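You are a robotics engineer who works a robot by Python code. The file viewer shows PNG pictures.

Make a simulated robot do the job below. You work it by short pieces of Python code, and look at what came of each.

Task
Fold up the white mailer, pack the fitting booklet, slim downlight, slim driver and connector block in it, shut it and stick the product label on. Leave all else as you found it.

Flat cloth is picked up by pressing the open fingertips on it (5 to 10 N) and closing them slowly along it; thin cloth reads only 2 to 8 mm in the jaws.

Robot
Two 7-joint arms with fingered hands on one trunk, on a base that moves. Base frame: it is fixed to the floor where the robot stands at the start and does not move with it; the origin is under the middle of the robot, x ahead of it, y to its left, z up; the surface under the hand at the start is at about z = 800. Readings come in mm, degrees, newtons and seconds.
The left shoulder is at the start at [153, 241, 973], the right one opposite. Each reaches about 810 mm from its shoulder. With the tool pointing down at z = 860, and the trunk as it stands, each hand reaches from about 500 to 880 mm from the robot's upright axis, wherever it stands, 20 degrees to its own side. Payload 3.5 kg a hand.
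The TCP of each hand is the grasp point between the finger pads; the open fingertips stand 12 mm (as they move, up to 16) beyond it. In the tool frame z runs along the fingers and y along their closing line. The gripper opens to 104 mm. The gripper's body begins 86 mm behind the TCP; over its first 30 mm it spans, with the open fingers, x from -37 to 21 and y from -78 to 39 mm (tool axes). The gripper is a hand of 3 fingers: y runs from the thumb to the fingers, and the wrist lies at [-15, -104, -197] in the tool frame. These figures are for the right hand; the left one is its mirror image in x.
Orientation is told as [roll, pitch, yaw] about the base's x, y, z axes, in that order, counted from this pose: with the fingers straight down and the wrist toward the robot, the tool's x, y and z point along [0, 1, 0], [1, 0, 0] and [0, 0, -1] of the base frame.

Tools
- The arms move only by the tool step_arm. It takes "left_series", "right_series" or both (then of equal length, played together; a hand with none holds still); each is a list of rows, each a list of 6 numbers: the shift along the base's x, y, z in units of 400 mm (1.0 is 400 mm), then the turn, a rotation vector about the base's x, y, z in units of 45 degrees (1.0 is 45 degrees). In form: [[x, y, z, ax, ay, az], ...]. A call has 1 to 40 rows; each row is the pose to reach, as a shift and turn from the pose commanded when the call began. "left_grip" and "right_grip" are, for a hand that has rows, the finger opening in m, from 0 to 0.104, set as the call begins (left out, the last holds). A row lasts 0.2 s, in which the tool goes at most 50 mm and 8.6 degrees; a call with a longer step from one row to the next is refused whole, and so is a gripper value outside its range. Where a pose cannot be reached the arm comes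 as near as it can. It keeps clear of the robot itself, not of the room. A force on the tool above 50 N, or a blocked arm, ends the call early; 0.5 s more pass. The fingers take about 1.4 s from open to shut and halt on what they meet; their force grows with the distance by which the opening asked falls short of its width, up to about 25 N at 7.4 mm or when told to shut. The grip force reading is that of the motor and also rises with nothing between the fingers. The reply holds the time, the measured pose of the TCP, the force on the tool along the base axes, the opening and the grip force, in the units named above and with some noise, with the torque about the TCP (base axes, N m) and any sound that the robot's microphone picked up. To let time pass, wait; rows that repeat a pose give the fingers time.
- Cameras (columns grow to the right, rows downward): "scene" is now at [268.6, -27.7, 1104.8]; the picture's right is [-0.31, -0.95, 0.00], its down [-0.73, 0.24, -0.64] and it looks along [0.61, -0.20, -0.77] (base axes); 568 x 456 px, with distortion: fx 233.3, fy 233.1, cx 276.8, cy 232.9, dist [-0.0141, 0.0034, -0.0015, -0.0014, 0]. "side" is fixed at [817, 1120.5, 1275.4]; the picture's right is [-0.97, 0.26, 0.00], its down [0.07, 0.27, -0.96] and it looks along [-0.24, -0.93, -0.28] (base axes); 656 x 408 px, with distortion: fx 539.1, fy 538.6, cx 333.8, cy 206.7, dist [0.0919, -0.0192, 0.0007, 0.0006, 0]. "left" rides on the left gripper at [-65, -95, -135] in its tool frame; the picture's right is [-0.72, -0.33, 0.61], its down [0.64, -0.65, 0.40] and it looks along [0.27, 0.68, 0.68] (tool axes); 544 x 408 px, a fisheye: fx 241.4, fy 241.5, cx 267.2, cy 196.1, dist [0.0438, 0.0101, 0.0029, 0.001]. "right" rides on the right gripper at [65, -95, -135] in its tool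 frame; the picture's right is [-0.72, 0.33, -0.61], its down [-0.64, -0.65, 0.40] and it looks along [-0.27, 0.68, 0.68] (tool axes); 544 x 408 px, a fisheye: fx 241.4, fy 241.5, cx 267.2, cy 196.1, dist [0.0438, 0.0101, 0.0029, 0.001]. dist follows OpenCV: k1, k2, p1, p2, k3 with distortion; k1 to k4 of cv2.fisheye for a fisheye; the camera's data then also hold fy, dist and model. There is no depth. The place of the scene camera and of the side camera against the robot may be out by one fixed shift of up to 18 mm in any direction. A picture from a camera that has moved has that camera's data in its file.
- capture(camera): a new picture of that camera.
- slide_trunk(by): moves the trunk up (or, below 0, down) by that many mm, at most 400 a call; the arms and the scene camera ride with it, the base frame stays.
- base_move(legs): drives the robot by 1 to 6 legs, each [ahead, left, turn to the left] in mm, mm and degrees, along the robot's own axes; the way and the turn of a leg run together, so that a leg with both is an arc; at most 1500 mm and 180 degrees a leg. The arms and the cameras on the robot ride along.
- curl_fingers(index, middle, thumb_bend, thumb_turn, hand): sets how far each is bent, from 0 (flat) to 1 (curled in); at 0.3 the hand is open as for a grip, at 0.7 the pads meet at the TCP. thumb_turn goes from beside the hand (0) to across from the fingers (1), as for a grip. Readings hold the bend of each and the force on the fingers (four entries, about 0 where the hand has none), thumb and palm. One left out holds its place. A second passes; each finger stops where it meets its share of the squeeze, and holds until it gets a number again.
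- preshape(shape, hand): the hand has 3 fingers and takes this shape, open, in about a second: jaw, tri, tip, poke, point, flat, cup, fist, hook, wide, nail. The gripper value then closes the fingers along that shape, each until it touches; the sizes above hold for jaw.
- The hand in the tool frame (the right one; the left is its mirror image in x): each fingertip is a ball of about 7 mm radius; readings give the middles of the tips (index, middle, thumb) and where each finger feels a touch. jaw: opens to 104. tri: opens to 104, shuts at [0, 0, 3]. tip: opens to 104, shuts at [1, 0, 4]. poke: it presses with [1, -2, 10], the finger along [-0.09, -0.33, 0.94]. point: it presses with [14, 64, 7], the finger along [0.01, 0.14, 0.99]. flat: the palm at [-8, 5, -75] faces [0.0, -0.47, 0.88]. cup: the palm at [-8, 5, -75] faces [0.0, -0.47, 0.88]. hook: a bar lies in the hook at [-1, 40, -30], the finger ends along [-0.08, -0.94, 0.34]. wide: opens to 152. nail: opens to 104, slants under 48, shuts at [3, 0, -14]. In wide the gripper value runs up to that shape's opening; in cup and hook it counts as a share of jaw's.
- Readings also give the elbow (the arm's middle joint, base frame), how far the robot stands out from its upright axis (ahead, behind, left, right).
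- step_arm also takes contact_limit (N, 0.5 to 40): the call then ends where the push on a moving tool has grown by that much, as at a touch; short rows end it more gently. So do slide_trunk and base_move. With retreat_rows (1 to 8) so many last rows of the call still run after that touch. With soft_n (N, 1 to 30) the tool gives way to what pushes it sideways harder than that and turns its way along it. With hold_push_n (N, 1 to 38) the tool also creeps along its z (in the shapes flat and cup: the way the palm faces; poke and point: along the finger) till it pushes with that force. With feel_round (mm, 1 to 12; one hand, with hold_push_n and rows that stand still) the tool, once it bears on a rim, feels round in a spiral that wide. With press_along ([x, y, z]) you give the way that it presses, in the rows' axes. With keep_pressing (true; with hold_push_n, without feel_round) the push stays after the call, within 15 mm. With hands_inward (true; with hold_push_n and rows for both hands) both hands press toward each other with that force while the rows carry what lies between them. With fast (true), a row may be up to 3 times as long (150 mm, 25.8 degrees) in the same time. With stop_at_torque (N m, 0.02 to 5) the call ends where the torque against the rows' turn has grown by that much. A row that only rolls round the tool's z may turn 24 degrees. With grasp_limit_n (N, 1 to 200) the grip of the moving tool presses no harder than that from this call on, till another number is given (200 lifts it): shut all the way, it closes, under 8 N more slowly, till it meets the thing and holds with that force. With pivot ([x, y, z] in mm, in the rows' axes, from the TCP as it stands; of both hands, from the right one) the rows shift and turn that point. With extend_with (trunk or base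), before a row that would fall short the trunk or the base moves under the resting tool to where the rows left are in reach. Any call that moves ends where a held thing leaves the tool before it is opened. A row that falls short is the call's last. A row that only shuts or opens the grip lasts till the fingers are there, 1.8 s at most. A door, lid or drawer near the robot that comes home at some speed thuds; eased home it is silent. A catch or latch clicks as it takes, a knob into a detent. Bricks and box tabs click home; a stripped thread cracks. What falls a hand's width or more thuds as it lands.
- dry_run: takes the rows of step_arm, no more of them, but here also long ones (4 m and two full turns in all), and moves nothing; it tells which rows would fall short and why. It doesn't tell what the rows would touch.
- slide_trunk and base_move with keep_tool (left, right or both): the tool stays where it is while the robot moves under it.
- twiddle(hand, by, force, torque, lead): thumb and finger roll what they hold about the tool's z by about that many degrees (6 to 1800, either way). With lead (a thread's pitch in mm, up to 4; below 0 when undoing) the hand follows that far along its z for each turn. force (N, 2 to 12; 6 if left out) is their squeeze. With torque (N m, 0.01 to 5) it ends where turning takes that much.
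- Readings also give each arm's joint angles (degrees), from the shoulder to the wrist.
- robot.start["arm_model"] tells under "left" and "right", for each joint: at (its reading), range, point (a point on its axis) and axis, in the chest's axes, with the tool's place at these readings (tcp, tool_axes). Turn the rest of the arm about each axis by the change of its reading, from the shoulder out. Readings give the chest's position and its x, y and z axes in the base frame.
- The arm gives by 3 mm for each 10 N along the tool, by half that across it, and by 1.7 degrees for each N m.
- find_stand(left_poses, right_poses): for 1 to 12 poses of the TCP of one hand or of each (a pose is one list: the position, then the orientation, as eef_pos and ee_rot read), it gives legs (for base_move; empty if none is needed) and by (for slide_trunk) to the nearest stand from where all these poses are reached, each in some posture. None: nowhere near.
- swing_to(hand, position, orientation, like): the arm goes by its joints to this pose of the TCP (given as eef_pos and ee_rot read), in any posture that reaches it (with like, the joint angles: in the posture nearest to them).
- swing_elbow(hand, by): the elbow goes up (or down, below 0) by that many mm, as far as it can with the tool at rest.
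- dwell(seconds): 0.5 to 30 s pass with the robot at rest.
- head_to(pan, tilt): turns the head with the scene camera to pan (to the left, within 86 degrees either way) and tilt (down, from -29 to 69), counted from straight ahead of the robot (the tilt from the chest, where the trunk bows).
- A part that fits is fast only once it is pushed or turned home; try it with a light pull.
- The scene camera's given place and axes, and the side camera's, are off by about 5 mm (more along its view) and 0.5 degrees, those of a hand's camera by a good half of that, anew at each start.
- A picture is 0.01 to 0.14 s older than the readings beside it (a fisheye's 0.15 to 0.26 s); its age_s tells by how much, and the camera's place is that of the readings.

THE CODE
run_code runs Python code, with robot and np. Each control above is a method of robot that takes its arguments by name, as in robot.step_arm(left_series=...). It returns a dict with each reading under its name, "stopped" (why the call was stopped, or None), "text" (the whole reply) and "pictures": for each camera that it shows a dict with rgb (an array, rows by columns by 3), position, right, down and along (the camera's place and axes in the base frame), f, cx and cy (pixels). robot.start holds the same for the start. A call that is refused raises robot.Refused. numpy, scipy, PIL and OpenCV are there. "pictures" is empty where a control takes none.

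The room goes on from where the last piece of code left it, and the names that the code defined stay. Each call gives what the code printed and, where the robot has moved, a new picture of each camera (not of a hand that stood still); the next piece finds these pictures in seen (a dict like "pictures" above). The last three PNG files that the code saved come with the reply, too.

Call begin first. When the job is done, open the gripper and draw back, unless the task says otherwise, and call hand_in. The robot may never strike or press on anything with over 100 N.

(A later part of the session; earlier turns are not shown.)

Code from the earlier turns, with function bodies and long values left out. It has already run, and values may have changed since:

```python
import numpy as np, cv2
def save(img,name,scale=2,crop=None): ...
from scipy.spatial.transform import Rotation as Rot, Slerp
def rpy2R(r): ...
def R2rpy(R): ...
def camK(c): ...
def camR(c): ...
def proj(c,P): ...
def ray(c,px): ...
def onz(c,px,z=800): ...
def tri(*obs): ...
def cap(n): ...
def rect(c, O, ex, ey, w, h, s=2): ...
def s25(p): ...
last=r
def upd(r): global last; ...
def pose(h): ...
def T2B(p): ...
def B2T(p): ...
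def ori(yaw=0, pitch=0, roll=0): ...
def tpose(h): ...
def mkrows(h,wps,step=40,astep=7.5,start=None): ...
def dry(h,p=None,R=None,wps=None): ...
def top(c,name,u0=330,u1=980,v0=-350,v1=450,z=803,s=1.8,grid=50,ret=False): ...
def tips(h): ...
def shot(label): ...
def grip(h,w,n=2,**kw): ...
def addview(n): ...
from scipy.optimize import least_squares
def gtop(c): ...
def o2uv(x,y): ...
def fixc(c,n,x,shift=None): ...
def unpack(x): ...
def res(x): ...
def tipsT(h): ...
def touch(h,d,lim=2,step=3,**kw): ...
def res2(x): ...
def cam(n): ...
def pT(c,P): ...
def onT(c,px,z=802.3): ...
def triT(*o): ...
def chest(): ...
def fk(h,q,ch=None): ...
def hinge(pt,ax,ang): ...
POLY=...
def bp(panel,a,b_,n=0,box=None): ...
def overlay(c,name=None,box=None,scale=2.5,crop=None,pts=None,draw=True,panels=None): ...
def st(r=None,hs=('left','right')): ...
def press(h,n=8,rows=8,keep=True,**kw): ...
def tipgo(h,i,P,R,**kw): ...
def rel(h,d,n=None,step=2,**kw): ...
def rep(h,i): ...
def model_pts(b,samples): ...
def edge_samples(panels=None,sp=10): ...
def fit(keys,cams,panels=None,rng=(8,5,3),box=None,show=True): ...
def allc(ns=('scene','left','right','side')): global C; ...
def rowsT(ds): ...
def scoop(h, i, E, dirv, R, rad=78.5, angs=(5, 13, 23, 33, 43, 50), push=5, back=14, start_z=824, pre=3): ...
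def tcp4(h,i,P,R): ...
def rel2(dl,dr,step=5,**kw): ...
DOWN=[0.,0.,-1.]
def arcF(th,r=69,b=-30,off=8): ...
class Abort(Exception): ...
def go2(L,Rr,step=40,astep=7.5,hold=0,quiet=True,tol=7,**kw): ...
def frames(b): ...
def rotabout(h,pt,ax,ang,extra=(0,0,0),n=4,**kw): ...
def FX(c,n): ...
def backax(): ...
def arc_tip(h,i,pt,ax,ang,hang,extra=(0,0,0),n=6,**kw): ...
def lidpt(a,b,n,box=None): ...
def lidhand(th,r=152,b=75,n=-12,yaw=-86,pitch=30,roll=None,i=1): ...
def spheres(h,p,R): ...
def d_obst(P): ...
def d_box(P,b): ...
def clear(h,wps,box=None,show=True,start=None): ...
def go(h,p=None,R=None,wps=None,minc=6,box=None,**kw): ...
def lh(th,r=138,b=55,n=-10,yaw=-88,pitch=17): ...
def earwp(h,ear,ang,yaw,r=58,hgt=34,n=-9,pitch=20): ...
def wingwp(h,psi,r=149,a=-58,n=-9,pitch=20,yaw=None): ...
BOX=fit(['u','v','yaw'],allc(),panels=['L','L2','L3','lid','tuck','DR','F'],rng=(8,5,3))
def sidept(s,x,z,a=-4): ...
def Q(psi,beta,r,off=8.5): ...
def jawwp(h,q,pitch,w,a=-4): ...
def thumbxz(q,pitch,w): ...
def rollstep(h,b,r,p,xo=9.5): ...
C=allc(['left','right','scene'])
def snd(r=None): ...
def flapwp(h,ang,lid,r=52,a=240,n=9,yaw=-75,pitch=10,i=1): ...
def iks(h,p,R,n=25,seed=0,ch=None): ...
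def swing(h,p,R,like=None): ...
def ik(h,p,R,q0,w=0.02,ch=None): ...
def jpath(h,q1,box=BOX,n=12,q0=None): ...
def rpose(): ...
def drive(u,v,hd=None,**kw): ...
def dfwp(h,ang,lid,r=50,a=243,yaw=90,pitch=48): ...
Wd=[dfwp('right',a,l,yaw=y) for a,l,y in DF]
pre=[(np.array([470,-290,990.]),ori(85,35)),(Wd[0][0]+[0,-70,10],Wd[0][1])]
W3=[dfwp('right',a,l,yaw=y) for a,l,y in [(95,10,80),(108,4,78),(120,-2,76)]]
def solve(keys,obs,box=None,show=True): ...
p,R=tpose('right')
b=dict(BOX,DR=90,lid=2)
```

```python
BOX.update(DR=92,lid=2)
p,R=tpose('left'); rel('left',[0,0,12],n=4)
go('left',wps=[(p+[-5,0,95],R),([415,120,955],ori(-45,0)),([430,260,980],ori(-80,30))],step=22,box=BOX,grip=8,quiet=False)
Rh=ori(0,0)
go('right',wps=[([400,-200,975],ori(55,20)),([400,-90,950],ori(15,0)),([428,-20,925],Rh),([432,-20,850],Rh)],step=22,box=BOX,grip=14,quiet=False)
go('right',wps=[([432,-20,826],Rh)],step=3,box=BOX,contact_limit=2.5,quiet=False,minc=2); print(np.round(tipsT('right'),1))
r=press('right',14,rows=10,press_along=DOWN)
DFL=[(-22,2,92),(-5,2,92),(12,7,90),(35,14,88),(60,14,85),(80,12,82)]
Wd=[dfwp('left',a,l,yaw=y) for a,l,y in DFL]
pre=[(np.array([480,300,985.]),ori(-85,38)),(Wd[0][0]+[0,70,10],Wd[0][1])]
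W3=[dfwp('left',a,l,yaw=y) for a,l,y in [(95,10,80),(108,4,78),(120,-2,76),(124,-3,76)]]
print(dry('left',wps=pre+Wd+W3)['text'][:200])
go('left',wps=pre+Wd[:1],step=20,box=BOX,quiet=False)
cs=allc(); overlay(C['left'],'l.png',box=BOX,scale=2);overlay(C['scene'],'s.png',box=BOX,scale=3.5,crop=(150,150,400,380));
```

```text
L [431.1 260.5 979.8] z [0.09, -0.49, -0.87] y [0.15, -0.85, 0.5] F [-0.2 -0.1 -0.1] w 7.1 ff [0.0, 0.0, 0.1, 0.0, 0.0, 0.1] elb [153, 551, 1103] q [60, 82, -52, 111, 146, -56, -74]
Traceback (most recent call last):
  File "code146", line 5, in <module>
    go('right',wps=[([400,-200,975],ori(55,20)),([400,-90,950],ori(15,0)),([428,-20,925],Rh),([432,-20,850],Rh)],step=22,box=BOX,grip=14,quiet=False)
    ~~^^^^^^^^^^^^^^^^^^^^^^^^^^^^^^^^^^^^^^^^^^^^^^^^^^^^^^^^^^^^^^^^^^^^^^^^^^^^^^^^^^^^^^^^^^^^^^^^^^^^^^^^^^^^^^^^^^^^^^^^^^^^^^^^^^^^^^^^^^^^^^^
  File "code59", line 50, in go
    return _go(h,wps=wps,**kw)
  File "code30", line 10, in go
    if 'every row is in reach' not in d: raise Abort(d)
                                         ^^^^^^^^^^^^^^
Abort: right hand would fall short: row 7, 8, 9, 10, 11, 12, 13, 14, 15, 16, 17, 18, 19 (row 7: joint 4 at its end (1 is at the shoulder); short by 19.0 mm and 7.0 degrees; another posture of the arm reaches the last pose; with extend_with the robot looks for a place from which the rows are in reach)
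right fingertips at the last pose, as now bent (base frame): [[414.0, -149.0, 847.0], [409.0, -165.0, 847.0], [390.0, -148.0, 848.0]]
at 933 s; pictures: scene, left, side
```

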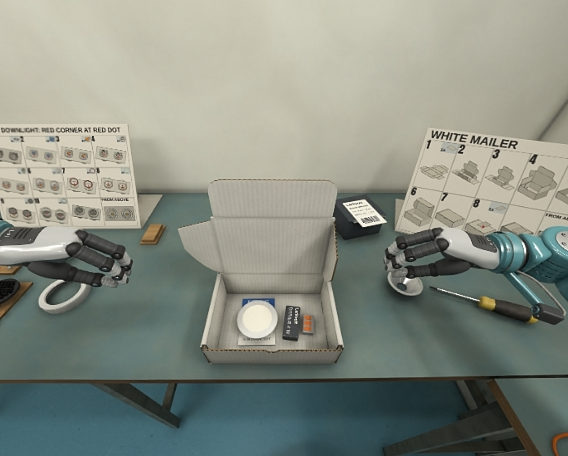

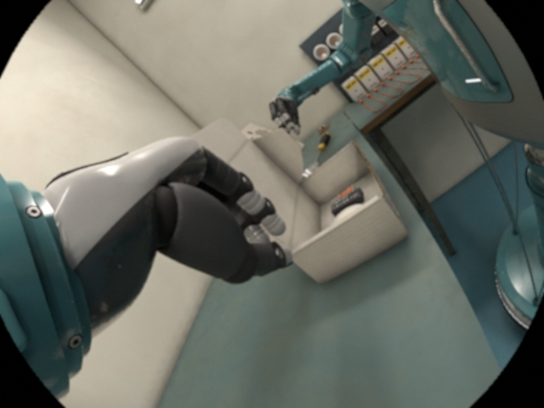

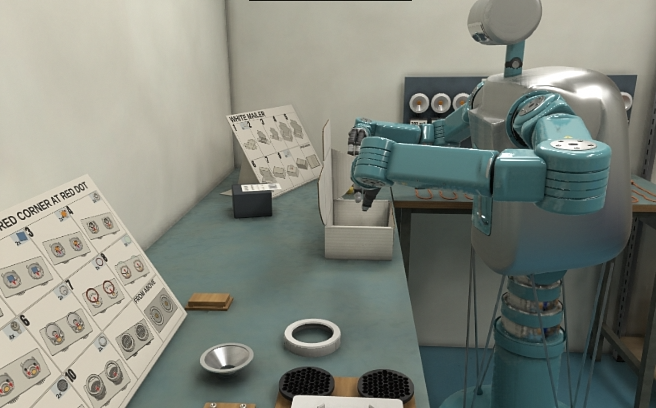

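```python
Rh=ori(5,0)
go('right',wps=[([400,-190,960],ori(80,20)),([405,-15,945],ori(62,5)),([428,-18,920],ori(25,0)),([432,-20,885],Rh),([432,-20,850],Rh)],step=22,box=BOX,grip=14,quiet=False)
go('right',wps=[([432,-20,826],Rh)],step=3,box=BOX,contact_limit=2.5,quiet=False,minc=2); print(np.round(tipsT('right'),1))
r=press('right',14,rows=10,press_along=DOWN)
DFL=[(-22,2,92),(-5,2,92),(12,7,90),(35,14,88),(60,14,85),(80,12,82)]
Wd=[dfwp('left',a,l,yaw=y) for a,l,y in DFL]
pre=[(np.array([480,300,985.]),ori(-85,38)),(Wd[0][0]+[0,70,10],Wd[0][1])]
W3=[dfwp('left',a,l,yaw=y) for a,l,y in [(95,10,80),(108,4,78),(120,-2,76),(124,-3,76)]]
print(dry('left',wps=pre+Wd+W3)['text'][:200])
go('left',wps=pre+Wd[:1],step=20,box=BOX,quiet=False)
cs=allc(); overlay(C['left'],'l.png',box=BOX,scale=2);overlay(C['scene'],'s.png',box=BOX,scale=3.5,crop=(150,150,400,380));
```

```text
R [430.7 -21.7 851.1] z [-0.01, 0.0, -1.0] y [1.0, 0.09, -0.01] F [-0.4 -0.2  0.2] w 11.5 ff [0.0, 0.1, 0.0, 0.0, 0.0, 0.0] elb [331, -310, 970] q [66, 22, -75, 127, 25, -106, 79]
STOPPED: stopped in row 9 (right hand): the force on the tool changed by as much as was asked; the commanded pose now lies on the row's line, as far along as the tool go
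R [431.6 -20.4 833.6] z [0.01, -0.0, -1.0] y [1.0, 0.09, 0.01] F [0.  0.  1.4] w 11.7 ff [0.0, 0.0, 0.0, 0.1, 0.7, 0.0] elb [327, -314, 971] q [65, 23, -78, 126, 23, -103, 80]
[[444.6 -12.7 829.4]
 [446.3 -30.  829.6]
 [416.2 -21.9 830.1]]
R [430.9 -20.1 833.3] z [0.0, 0.0, -1.0] y [1.0, 0.09, 0.0] F [-2.2 -1.6 13.6] w 15.3 ff [1.0, 0.0, 0.0, 0.1, 12.8, 0.1] elb [328, -315, 965] q [65, 23, -78, 126, 22, -103, 80]
every row is in reach
left fingertips at the last pose, as now bent (base frame): [[483.0, -50.0, 972.0], [500.0, -51.0, 972.0], [490.0, -35.0, 956.0]]
L [554.1 171.4 961.9] z [-0.03, -0.74, -0.67] y [-0.03, -0.67, 0.74] F [0.1 0.3 0.3] w 7.1 ff [0.1, 0.0, 0.0, 0.0, 0.0, 0.0] elb [302, 432, 1004] q [66, 40, -46, 66, 142, -79, -83]
at 947 s; pictures: scene, right, left, side, l.png, s.png
```

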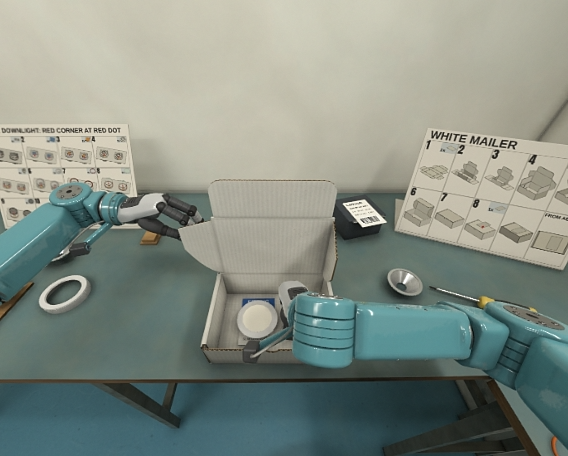

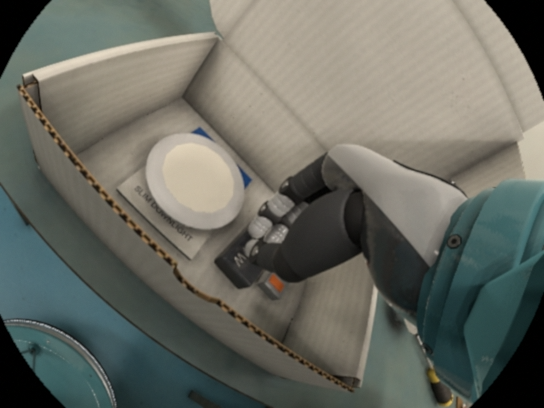

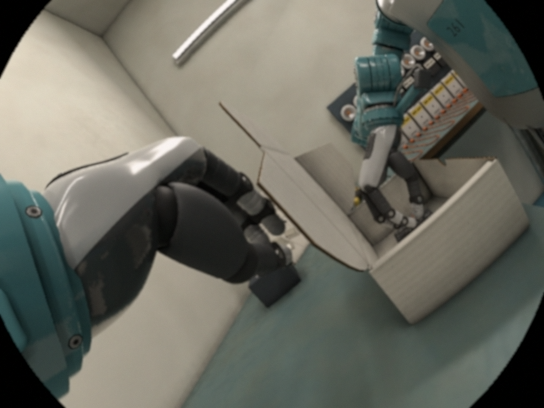

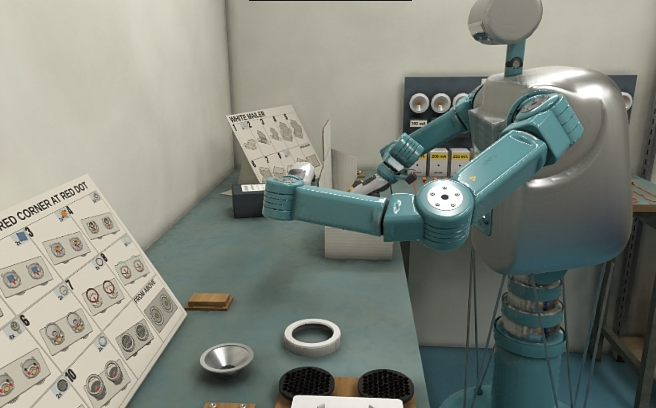

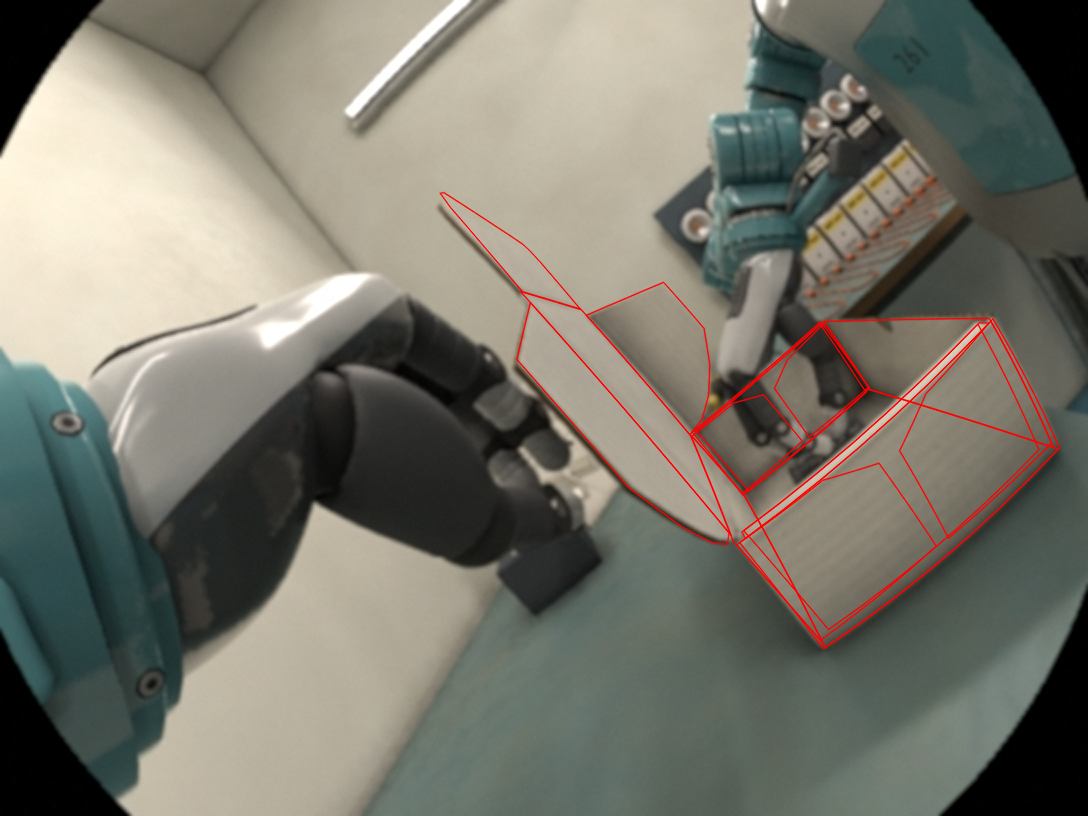

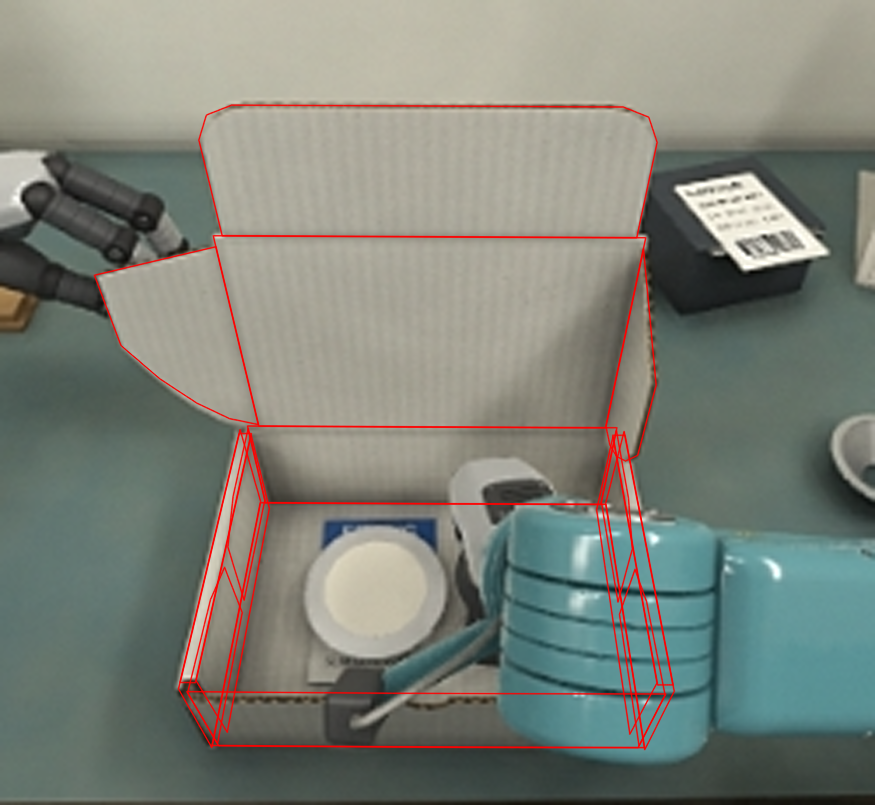

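```python
go('left',wps=Wd[1:],step=7,astep=3,minc=-50,quiet=False)
go('left',wps=W3,step=5,astep=3,minc=-50,quiet=False,hold=2); st(last,('right',))
cs=allc(); overlay(C['scene'],'s0.png',box=dict(BOX,DL=130,lid=-3),scale=6,crop=(170,160,310,310))
go('left',wps=[dfwp('left',a,l,yaw=y) for a,l,y in [(105,2,78),(85,4,80)]],step=6,astep=3,minc=-50)
p,R=tpose('left'); go('left',p+[-10,80,10],R,step=20,minc=-50)
cs=allc(); b=dict(BOX,DL=90,lid=3)
overlay(C['scene'],'s.png',box=b,scale=6,crop=(170,160,350,310));overlay(C['right'],'r.png',box=b,scale=3,crop=(150,0,450,200));
```

```text
L [456.1 152.3 953.7] z [0.11, -0.74, -0.67] y [0.09, -0.66, 0.74] F [0.9 1.5 0. ] w 7.2 ff [1.9, 0.0, 0.0, 0.0, 0.0, 0.0] elb [197, 506, 993] q [41, 59, -37, 108, 142, -48, -78]
L [476.9 112.8 966.3] z [0.18, -0.73, -0.66] y [0.17, -0.64, 0.75] F [-0.4  3.8  0.3] w 6.7 ff [0.0, 3.1, 0.0, 0.1, 0.0, 0.0] elb [215, 493, 988] q [46, 56, -42, 112, 134, -36, -68]
R [432.2 -19.2 831.8] z [0.01, 0.0, -1.0] y [1.0, 0.09, 0.01] F [ 0.6 -0.1 14.2] w 12.7 ff [3.9, 1.0, 0.0, 0.0, 9.0, 0.1] elb [326, -316, 965] q [65, 23, -78, 126, 22, -102, 80]
at 958 s; pictures: scene, left, side, s0.png, s.png, r.png
```

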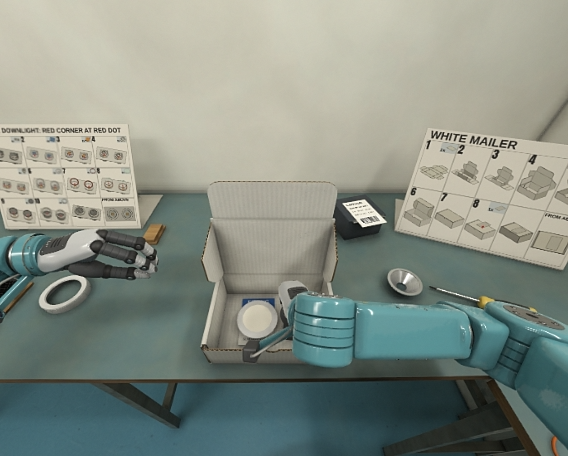

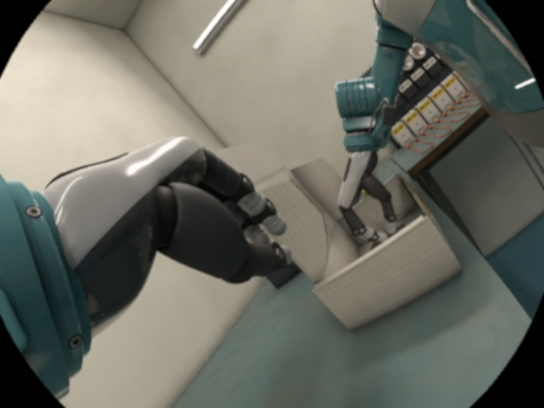

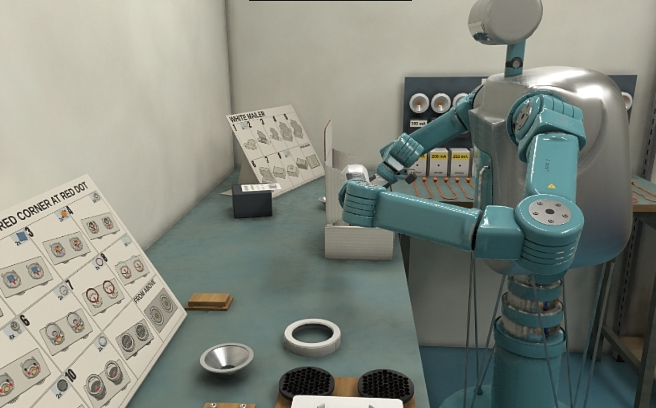

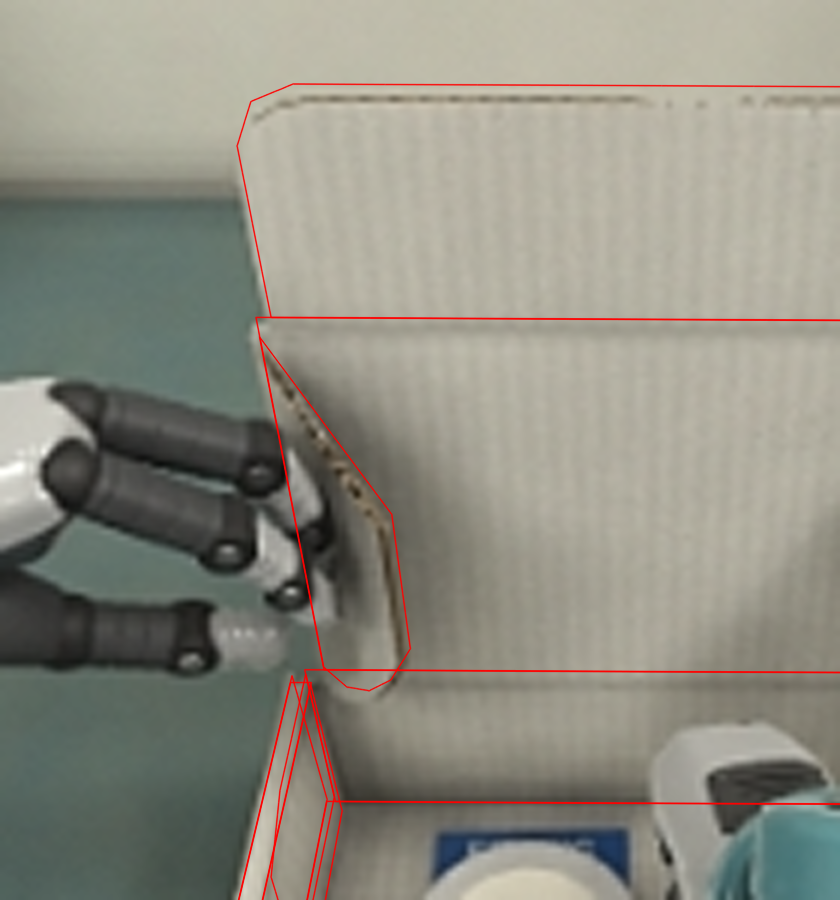

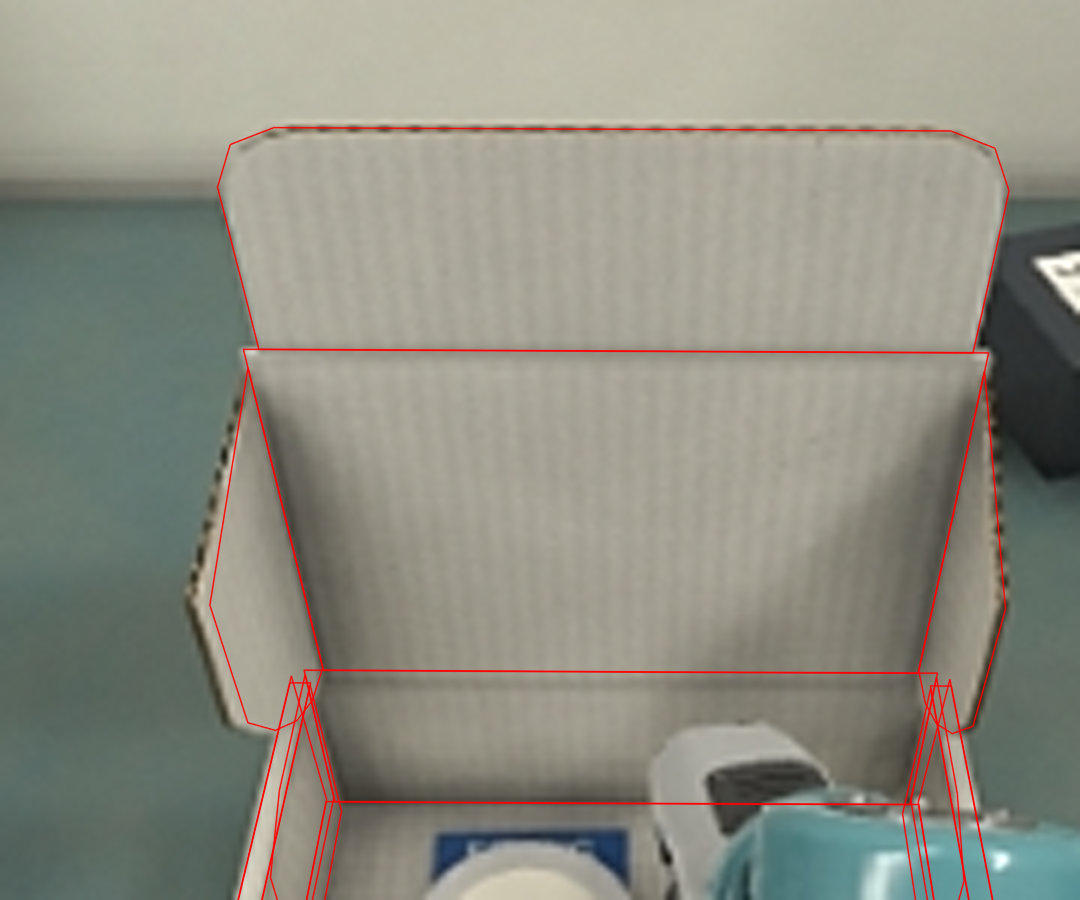

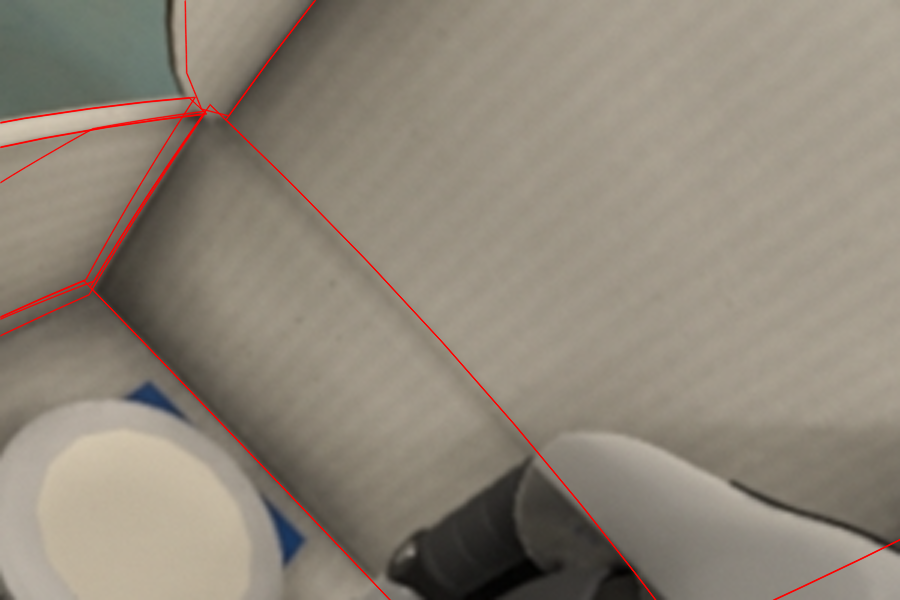

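```python
go('left',wps=[dfwp('left',a,l,yaw=y) for a,l,y in [(72,4,80),(90,4,80)]],step=12,astep=3,minc=-50)
go('left',wps=[dfwp('left',a,l,yaw=y) for a,l,y in [(108,2,78),(120,-2,76),(128.5,-4,76)]],step=5,astep=3,minc=-50,quiet=False,hold=2)
go('left',wps=[dfwp('left',a,l,yaw=y) for a,l,y in [(105,2,78),(85,4,80)]],step=6,astep=3,minc=-50)
p,R=tpose('left'); go('left',p+[-10,80,10],R,step=20,minc=-50)
upd(robot.dwell(seconds=3))
cs=allc(); b=dict(BOX,DL=90,DR=90,lid=3)
overlay(C['scene'],'s.png',box=b,scale=6,crop=(170,160,350,310));overlay(C['left'],'l.png',box=b,scale=4,crop=(200,120,470,340));overlay(C['side'],'sd.png',box=b,scale=6,crop=(290,100,420,270));
```

```text
L [476.6 109.4 967.5] z [0.18, -0.72, -0.67] y [0.16, -0.65, 0.75] F [-1.2  2.5 -0.7] w 6.0 ff [0.1, 2.6, 0.0, 0.0, 0.1, 0.1] elb [218, 480, 972] q [43, 52, -37, 112, 128, -39, -64]
at 968 s; pictures: scene, side, s.png, l.png, sd.png
```

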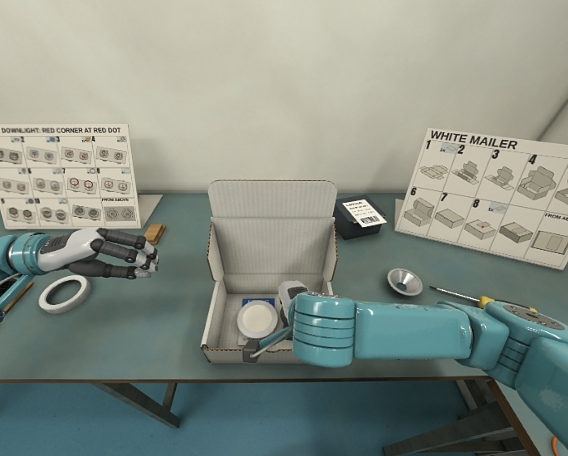

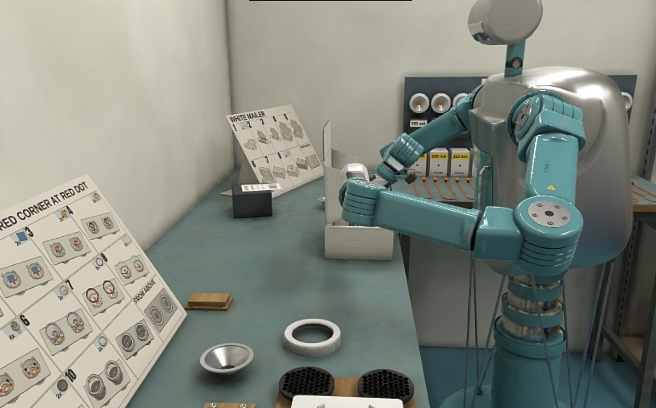

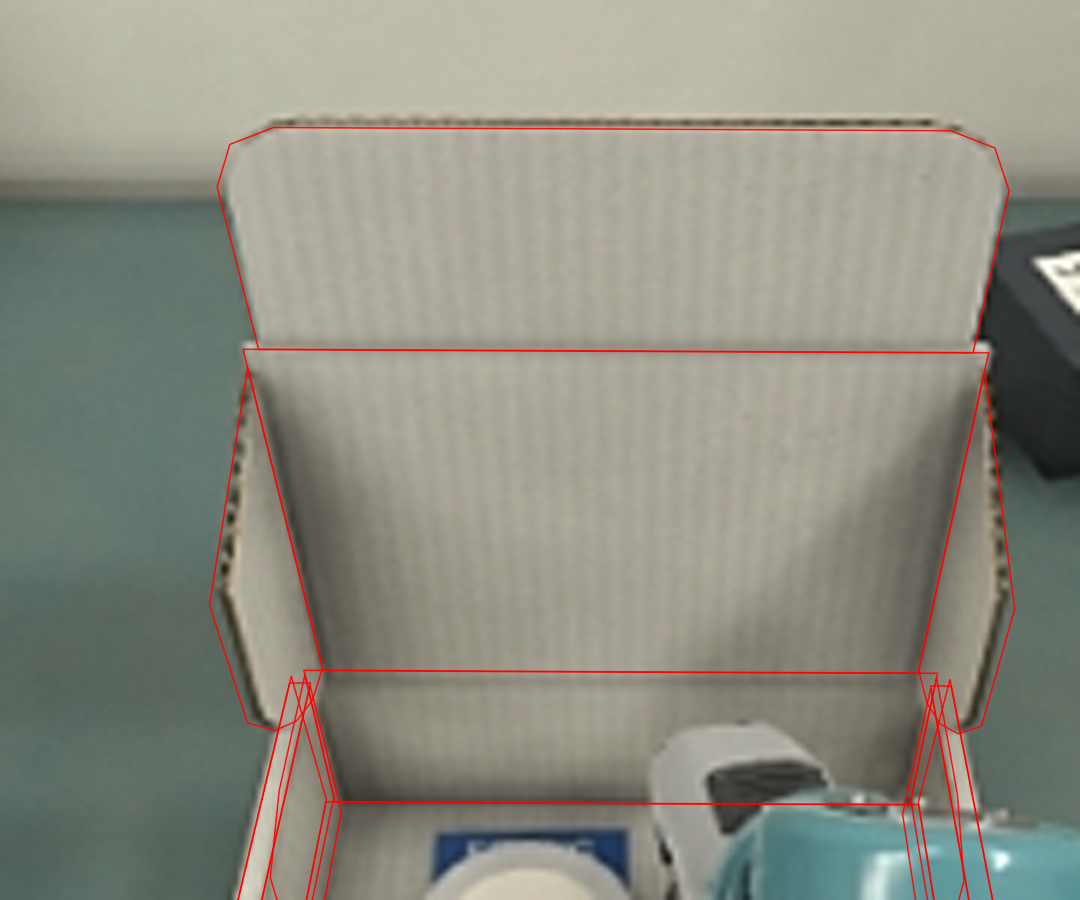

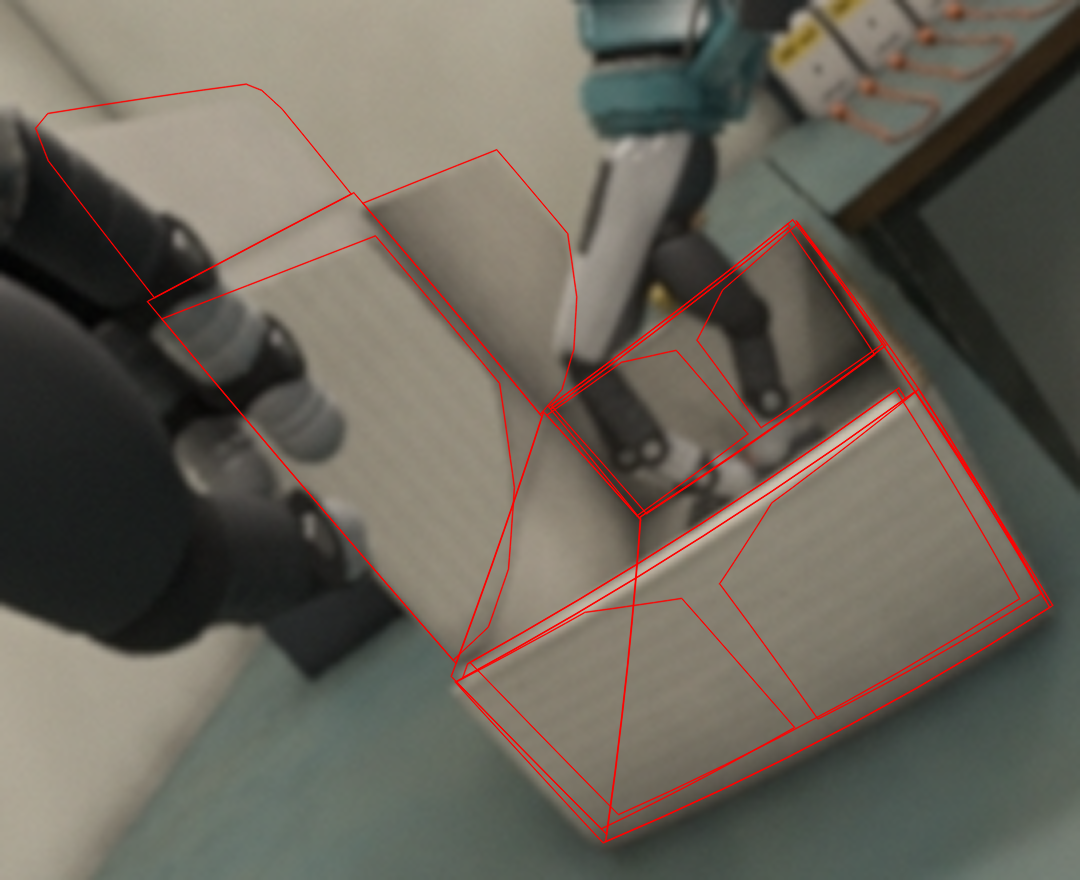

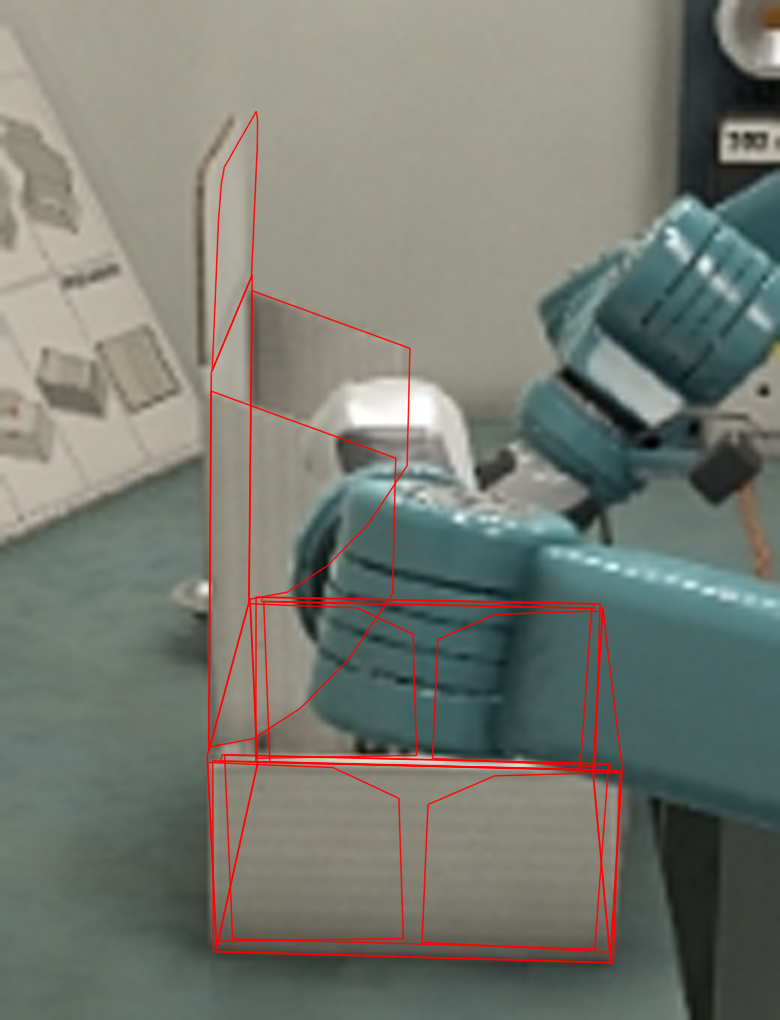

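```python
BOX.update(DL=92.5,DR=92,lid=1.5,tuck=-1,F=87.5)
print(POLY['tuck'])
Pw=bp('base',-45,114,0); Rw=ori(BOX['yaw']-90,0)
go('left',wps=[([400,200,945],ori(-88,15)),([Pw[0],Pw[1],915],Rw),([Pw[0],Pw[1],850],Rw)],step=20,box=BOX,grip=32,quiet=False)
r=grip('left',0,5,grasp_limit_n=6); st(r,('left',))
def tkwp(lam,phi,pitch,r=46,b=-45,up=0):
    B=dict(BOX,lid=lam,tuck=phi); R=ori(BOX['yaw'],pitch)
    return (bp('tuck',306+r+up,b,0,B)-R@np.array([0,0,3.5]),R)
TK=[(1.5,-1,10),(5,4,20),(5,12,27),(3,25,33),(0,40,40),(-4,55,48),(-7,70,56),(-10,85,65),(-12,100,74),(-12,108,78),(-12,114,82)]
Wt=[tkwp(*t) for t in TK]
for t,w in zip(TK,Wt): print(t,np.round(w[0]),[(k,round(v)) for k,v in clear('right',[w],box=dict(BOX,lid=t[0],tuck=t[1]),start=w,show=False)])
p,R=tpose('right'); pre=[(p+[-5,0,90],R),(np.array([435,-28,1125.]),ori(0,10)),(Wt[0][0]+[0,0,52],Wt[0][1])]
print(dry('right',wps=pre+Wt)['text'][:300])
```

```text
[(306, -103), (362, -103), (375, -97), (380, -85), (380, 85), (375, 97), (362, 103), (306, 103)]
L [394.3 129.6 847.2] z [0.0, 0.0, -1.0] y [-0.01, -1.0, -0.0] F [-0.5  0.3 -0.4] w 31.6 ff [0.0, 0.0, 0.0, 0.0, 0.1, 0.0] elb [260, 463, 988] q [57, 48, -55, 122, 83, -71, -29]
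L [393.6 129.9 847.4] z [0.0, 0.0, -1.0] y [-0.01, -1.0, -0.0] F [-0.4  1.2  0.2] w 5.5 ff [2.6, 3.0, 0.0, 0.0, 6.3, 0.0] elb [260, 463, 992] q [57, 48, -55, 122, 83, -71, -29]
(1.5, -1, 10) [ 522.  -31. 1080.] [(('palm2', 'box.tuck'), 41), (('palm', 'box.tuck'), 71), (('ring', 'box.tuck'), 109)]
(5, 4, 20) [ 506.  -31. 1079.] [(('palm2', 'box.tuck'), 41), (('palm', 'box.tuck'), 71), (('ring', 'box.tuck'), 110)]
(5, 12, 27) [ 499.  -31. 1078.] [(('palm2', 'box.tuck'), 41), (('palm', 'box.tuck'), 71), (('ring', 'box.tuck'), 109)]
(3, 25, 33) [ 496.  -31. 1075.] [(('palm2', 'box.tuck'), 41), (('palm', 'box.tuck'), 70), (('ring', 'box.tuck'), 108)]
(0, 40, 40) [ 495.  -31. 1069.] [(('palm2', 'box.tuck'), 41), (('palm', 'box.tuck'), 69), (('ring', 'box.tuck'), 106)]
(-4, 55, 48) [ 498.  -31. 1062.] [(('palm2', 'box.tuck'), 41), (('palm', 'box.tuck'), 69), (('ring', 'box.tuck'), 106)]
(-7, 70, 56) [ 500.  -31. 1053.] [(('palm2', 'box.tuck'), 42), (('palm', 'box.tuck'), 68), (('palm2', 'box.DR'), 98)]
(-10, 85, 65) [ 504.  -31. 1042.] [(('palm2', 'box.tuck'), 42), (('palm', 'box.tuck'), 68), (('palm2', 'box.DR'), 83)]
(-12, 100, 74) [ 507.  -31. 1030.] [(('palm2', 'box.tuck'), 43), (('cam', 'box.F'), 67), (('palm', 'box.tuck'), 68)]
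(-12, 108, 78) [ 507.  -31. 1023.] [(('palm2', 'box.tuck'), 44), (('cam', 'box.F'), 49), (('wrist', 'box.F'), 50)]
(-12, 114, 82) [ 507.  -31. 1018.] [(('wrist', 'box.F'), 31), (('cam', 'box.F'), 32), (('palm2', 'box.tuck'), 44)]
right hand would fall short: row 23, 24, 25 (row 23: joint 2, 3, 6, 7 at its end (1 is at the shoulder); short by 9.0 mm and 6.0 degrees; another posture of the arm reaches the last pose; with extend_with the robot looks for a place from which the rows are in reach)
right fingertips at the last pose
at 974 s; pictures: scene, left, side
```

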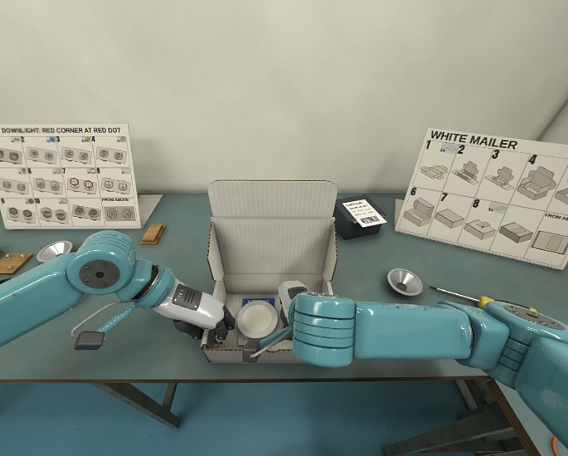

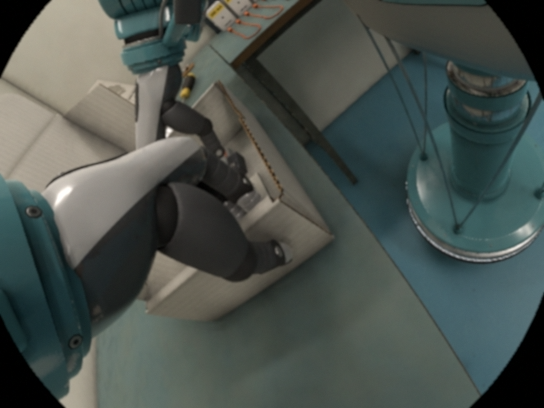

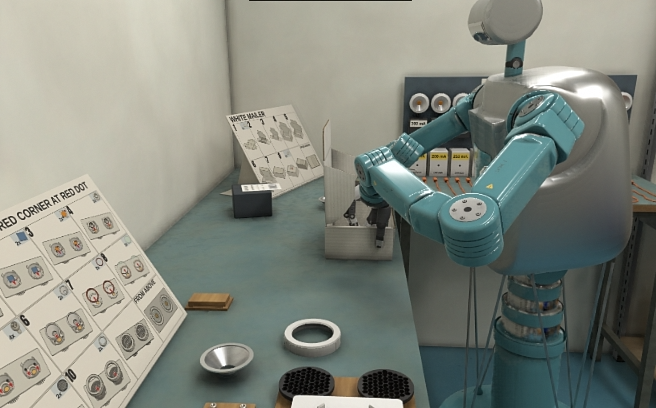

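```python
def tkwp(lam,phi,pitch,r=46,b=-30,up=0,rho=35):
    B=dict(BOX,lid=lam,tuck=phi); y=BOX['yaw']
    R=ori(y,pitch)@Rot.from_euler('y',rho,degrees=True).as_matrix()
    return (bp('tuck',306+r+up,b,0,B)-R@np.array([0,0,3.5]),R)
for rho in (25,35,45):
    Wt=[tkwp(*t,rho=rho) for t in TK]
    p,R=tpose('right'); pre=[(p+[-5,0,90],R),(np.array([435,-20,1030.]),ori(0,5)),(np.array([440,-18,1130.]),Wt[0][1]),(Wt[0][0]+[0,0,52],Wt[0][1])]
    print(rho,np.round(Wt[0][1][:,2],2),dry('right',wps=pre+Wt)['text'][:160])
    for i in (0,5,10):
        t,w=TK[i],Wt[i]; print('   ',t,np.round(w[0]),[(k,round(v)) for k,v in clear('right',[w],box=dict(BOX,lid=t[0],tuck=t[1]),start=w,show=False)],np.round(spheres('right',*w)[0][1]))
```

```text
25 [ 0.2  0.4 -0.9] every row is in reach
right fingertips at the last pose, as now bent (base frame): [[480.0, -167.0, 1020.0], [482.0, -184.0, 1021.0], [476.0, -173.0, 1002.0]]
    (1.5, -1, 10) [ 522.  -17. 1079.] [(('palm2', 'box.tuck'), 31), (('palm', 'box.tuck'), 57), (('ring', 'box.tuck'), 94)] [ 391.  -15. 1219.]
    (-4, 55, 48) [ 499.  -17. 1062.] [(('palm2', 'box.tuck'), 31), (('palm', 'box.tuck'), 55), (('ring', 'box.tuck'), 90)] [ 309.  -14. 1091.]
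    (-12, 114, 82) [ 508.  -17. 1018.] [(('wrist', 'box.F'), 15), (('wrist', 'box.R'), 15), (('wrist', 'box.FR'), 16)] [334. -14. 937.]
35 [ 0.1  0.6 -0.8] every row is in reach
right fingertips at the last pose, as now bent (base frame): [[479.0, -168.0, 1020.0], [484.0, -184.0, 1021.0], [476.0, -173.0, 1002.0]]
    (1.5, -1, 10) [ 522.  -18. 1079.] [(('palm2', 'box.tuck'), 22), (('palm', 'box.tuck'), 49), (('ring', 'box.tuck'), 87)] [ 391.  -43. 1217.]
    (-4, 55, 48) [ 499.  -18. 1062.] [(('palm2', 'box.tuck'), 22), (('palm', 'box.tuck'), 47), (('palm', 'box.DR'), 80)] [ 311.  -42. 1090.]
    (-12, 114, 82) [ 508.  -18. 1018.] [(('wrist', 'box.R'), 15), (('wrist', 'box.R2'), 15), (('wrist', 'box.F'), 17)] [336. -43. 936.]
45 [ 0.1  0.7 -0.7] every row is in reach
right fingertips at the last pose, as now bent (base frame): [[478.0, -168.0, 1020.0], [486.0, -183.0, 1021.0], [476.0, -173.0, 1002.0]]
    (1.5, -1, 10) [ 523.  -18. 1079.] [(('palm2', 'box.tuck'), 14), (('palm', 'box.tuck'), 42), (('ring', 'box.tuck'), 80)] [ 392.  -71. 1209.]
    (-4, 55, 48) [ 499.  -18. 1061.] [(('palm2', 'box.tuck'), 14), (('palm', 'box.tuck'), 39), (('palm', 'box.DR'), 67)] [ 316.  -70. 1085.]
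    (-12, 114, 82) [ 508.  -18. 1018.] [(('palm2', 'box.DR'), 15), (('palm2', 'box.tuck'), 18), (('palm', 'box.DR'), 22)] [343. -70. 935.]
at 974 s; pictures: scene, side
```

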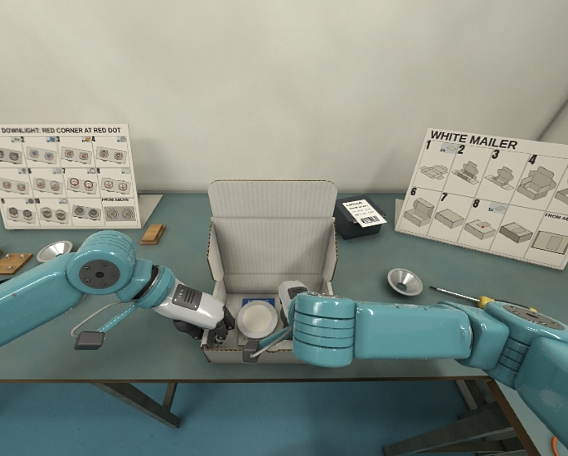

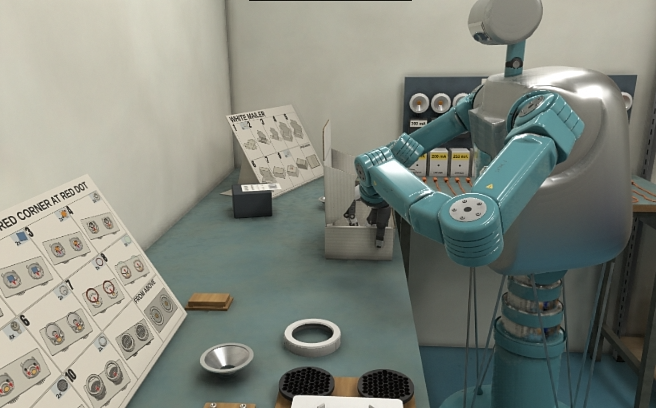

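```python
TK=[(1.5,-1,10),(5,4,20),(5,12,27),(3,25,33),(0,40,40),(-4,55,48),(-7,70,55),(-10,85,62),(-13,100,69),(-15,108,73),(-16,114,76)]
Wt=[tkwp(*t,rho=25,b=-10) for t in TK]
p,R=tpose('right'); rel('right',[0,0,12],n=4)
pre=[(p+[-5,0,90],R),(np.array([430,-15,1030.]),ori(0,5)),(np.array([440,-5,1135.]),Wt[0][1]),(Wt[0][0]+[0,0,52],Wt[0][1])]
print(dry('right',wps=pre+Wt)['text'][:100])
go('right',wps=pre,step=22,box=BOX,grip=34,quiet=False)
cs=allc(); print(np.round(tipsT('right'),1))
overlay(C['side'],'sd.png',box=BOX,scale=6,crop=(290,70,420,240));overlay(C['right'],'r.png',box=BOX,scale=2);
```

```text
every row is in reach
right fingertips at the last pose, as now bent (base frame): [[501.0, -150.0, 
R [ 523.4    6.  1131.4] z [0.16, 0.42, -0.89] y [0.99, -0.01, 0.17] F [ 0.1 -0.6 -0.3] w 34.7 ff [0.1, 0.0, 0.0, 0.0, 0.0, 0.1] elb [365, -347, 1170] q [108, 28, -66, 114, 61, -86, 90]
[[ 548.    12.1 1135.1]
 [ 548.6   -2.7 1127.5]
 [ 499.6    7.3 1124.4]]
at 979 s; pictures: scene, right, side, sd.png, r.png
```

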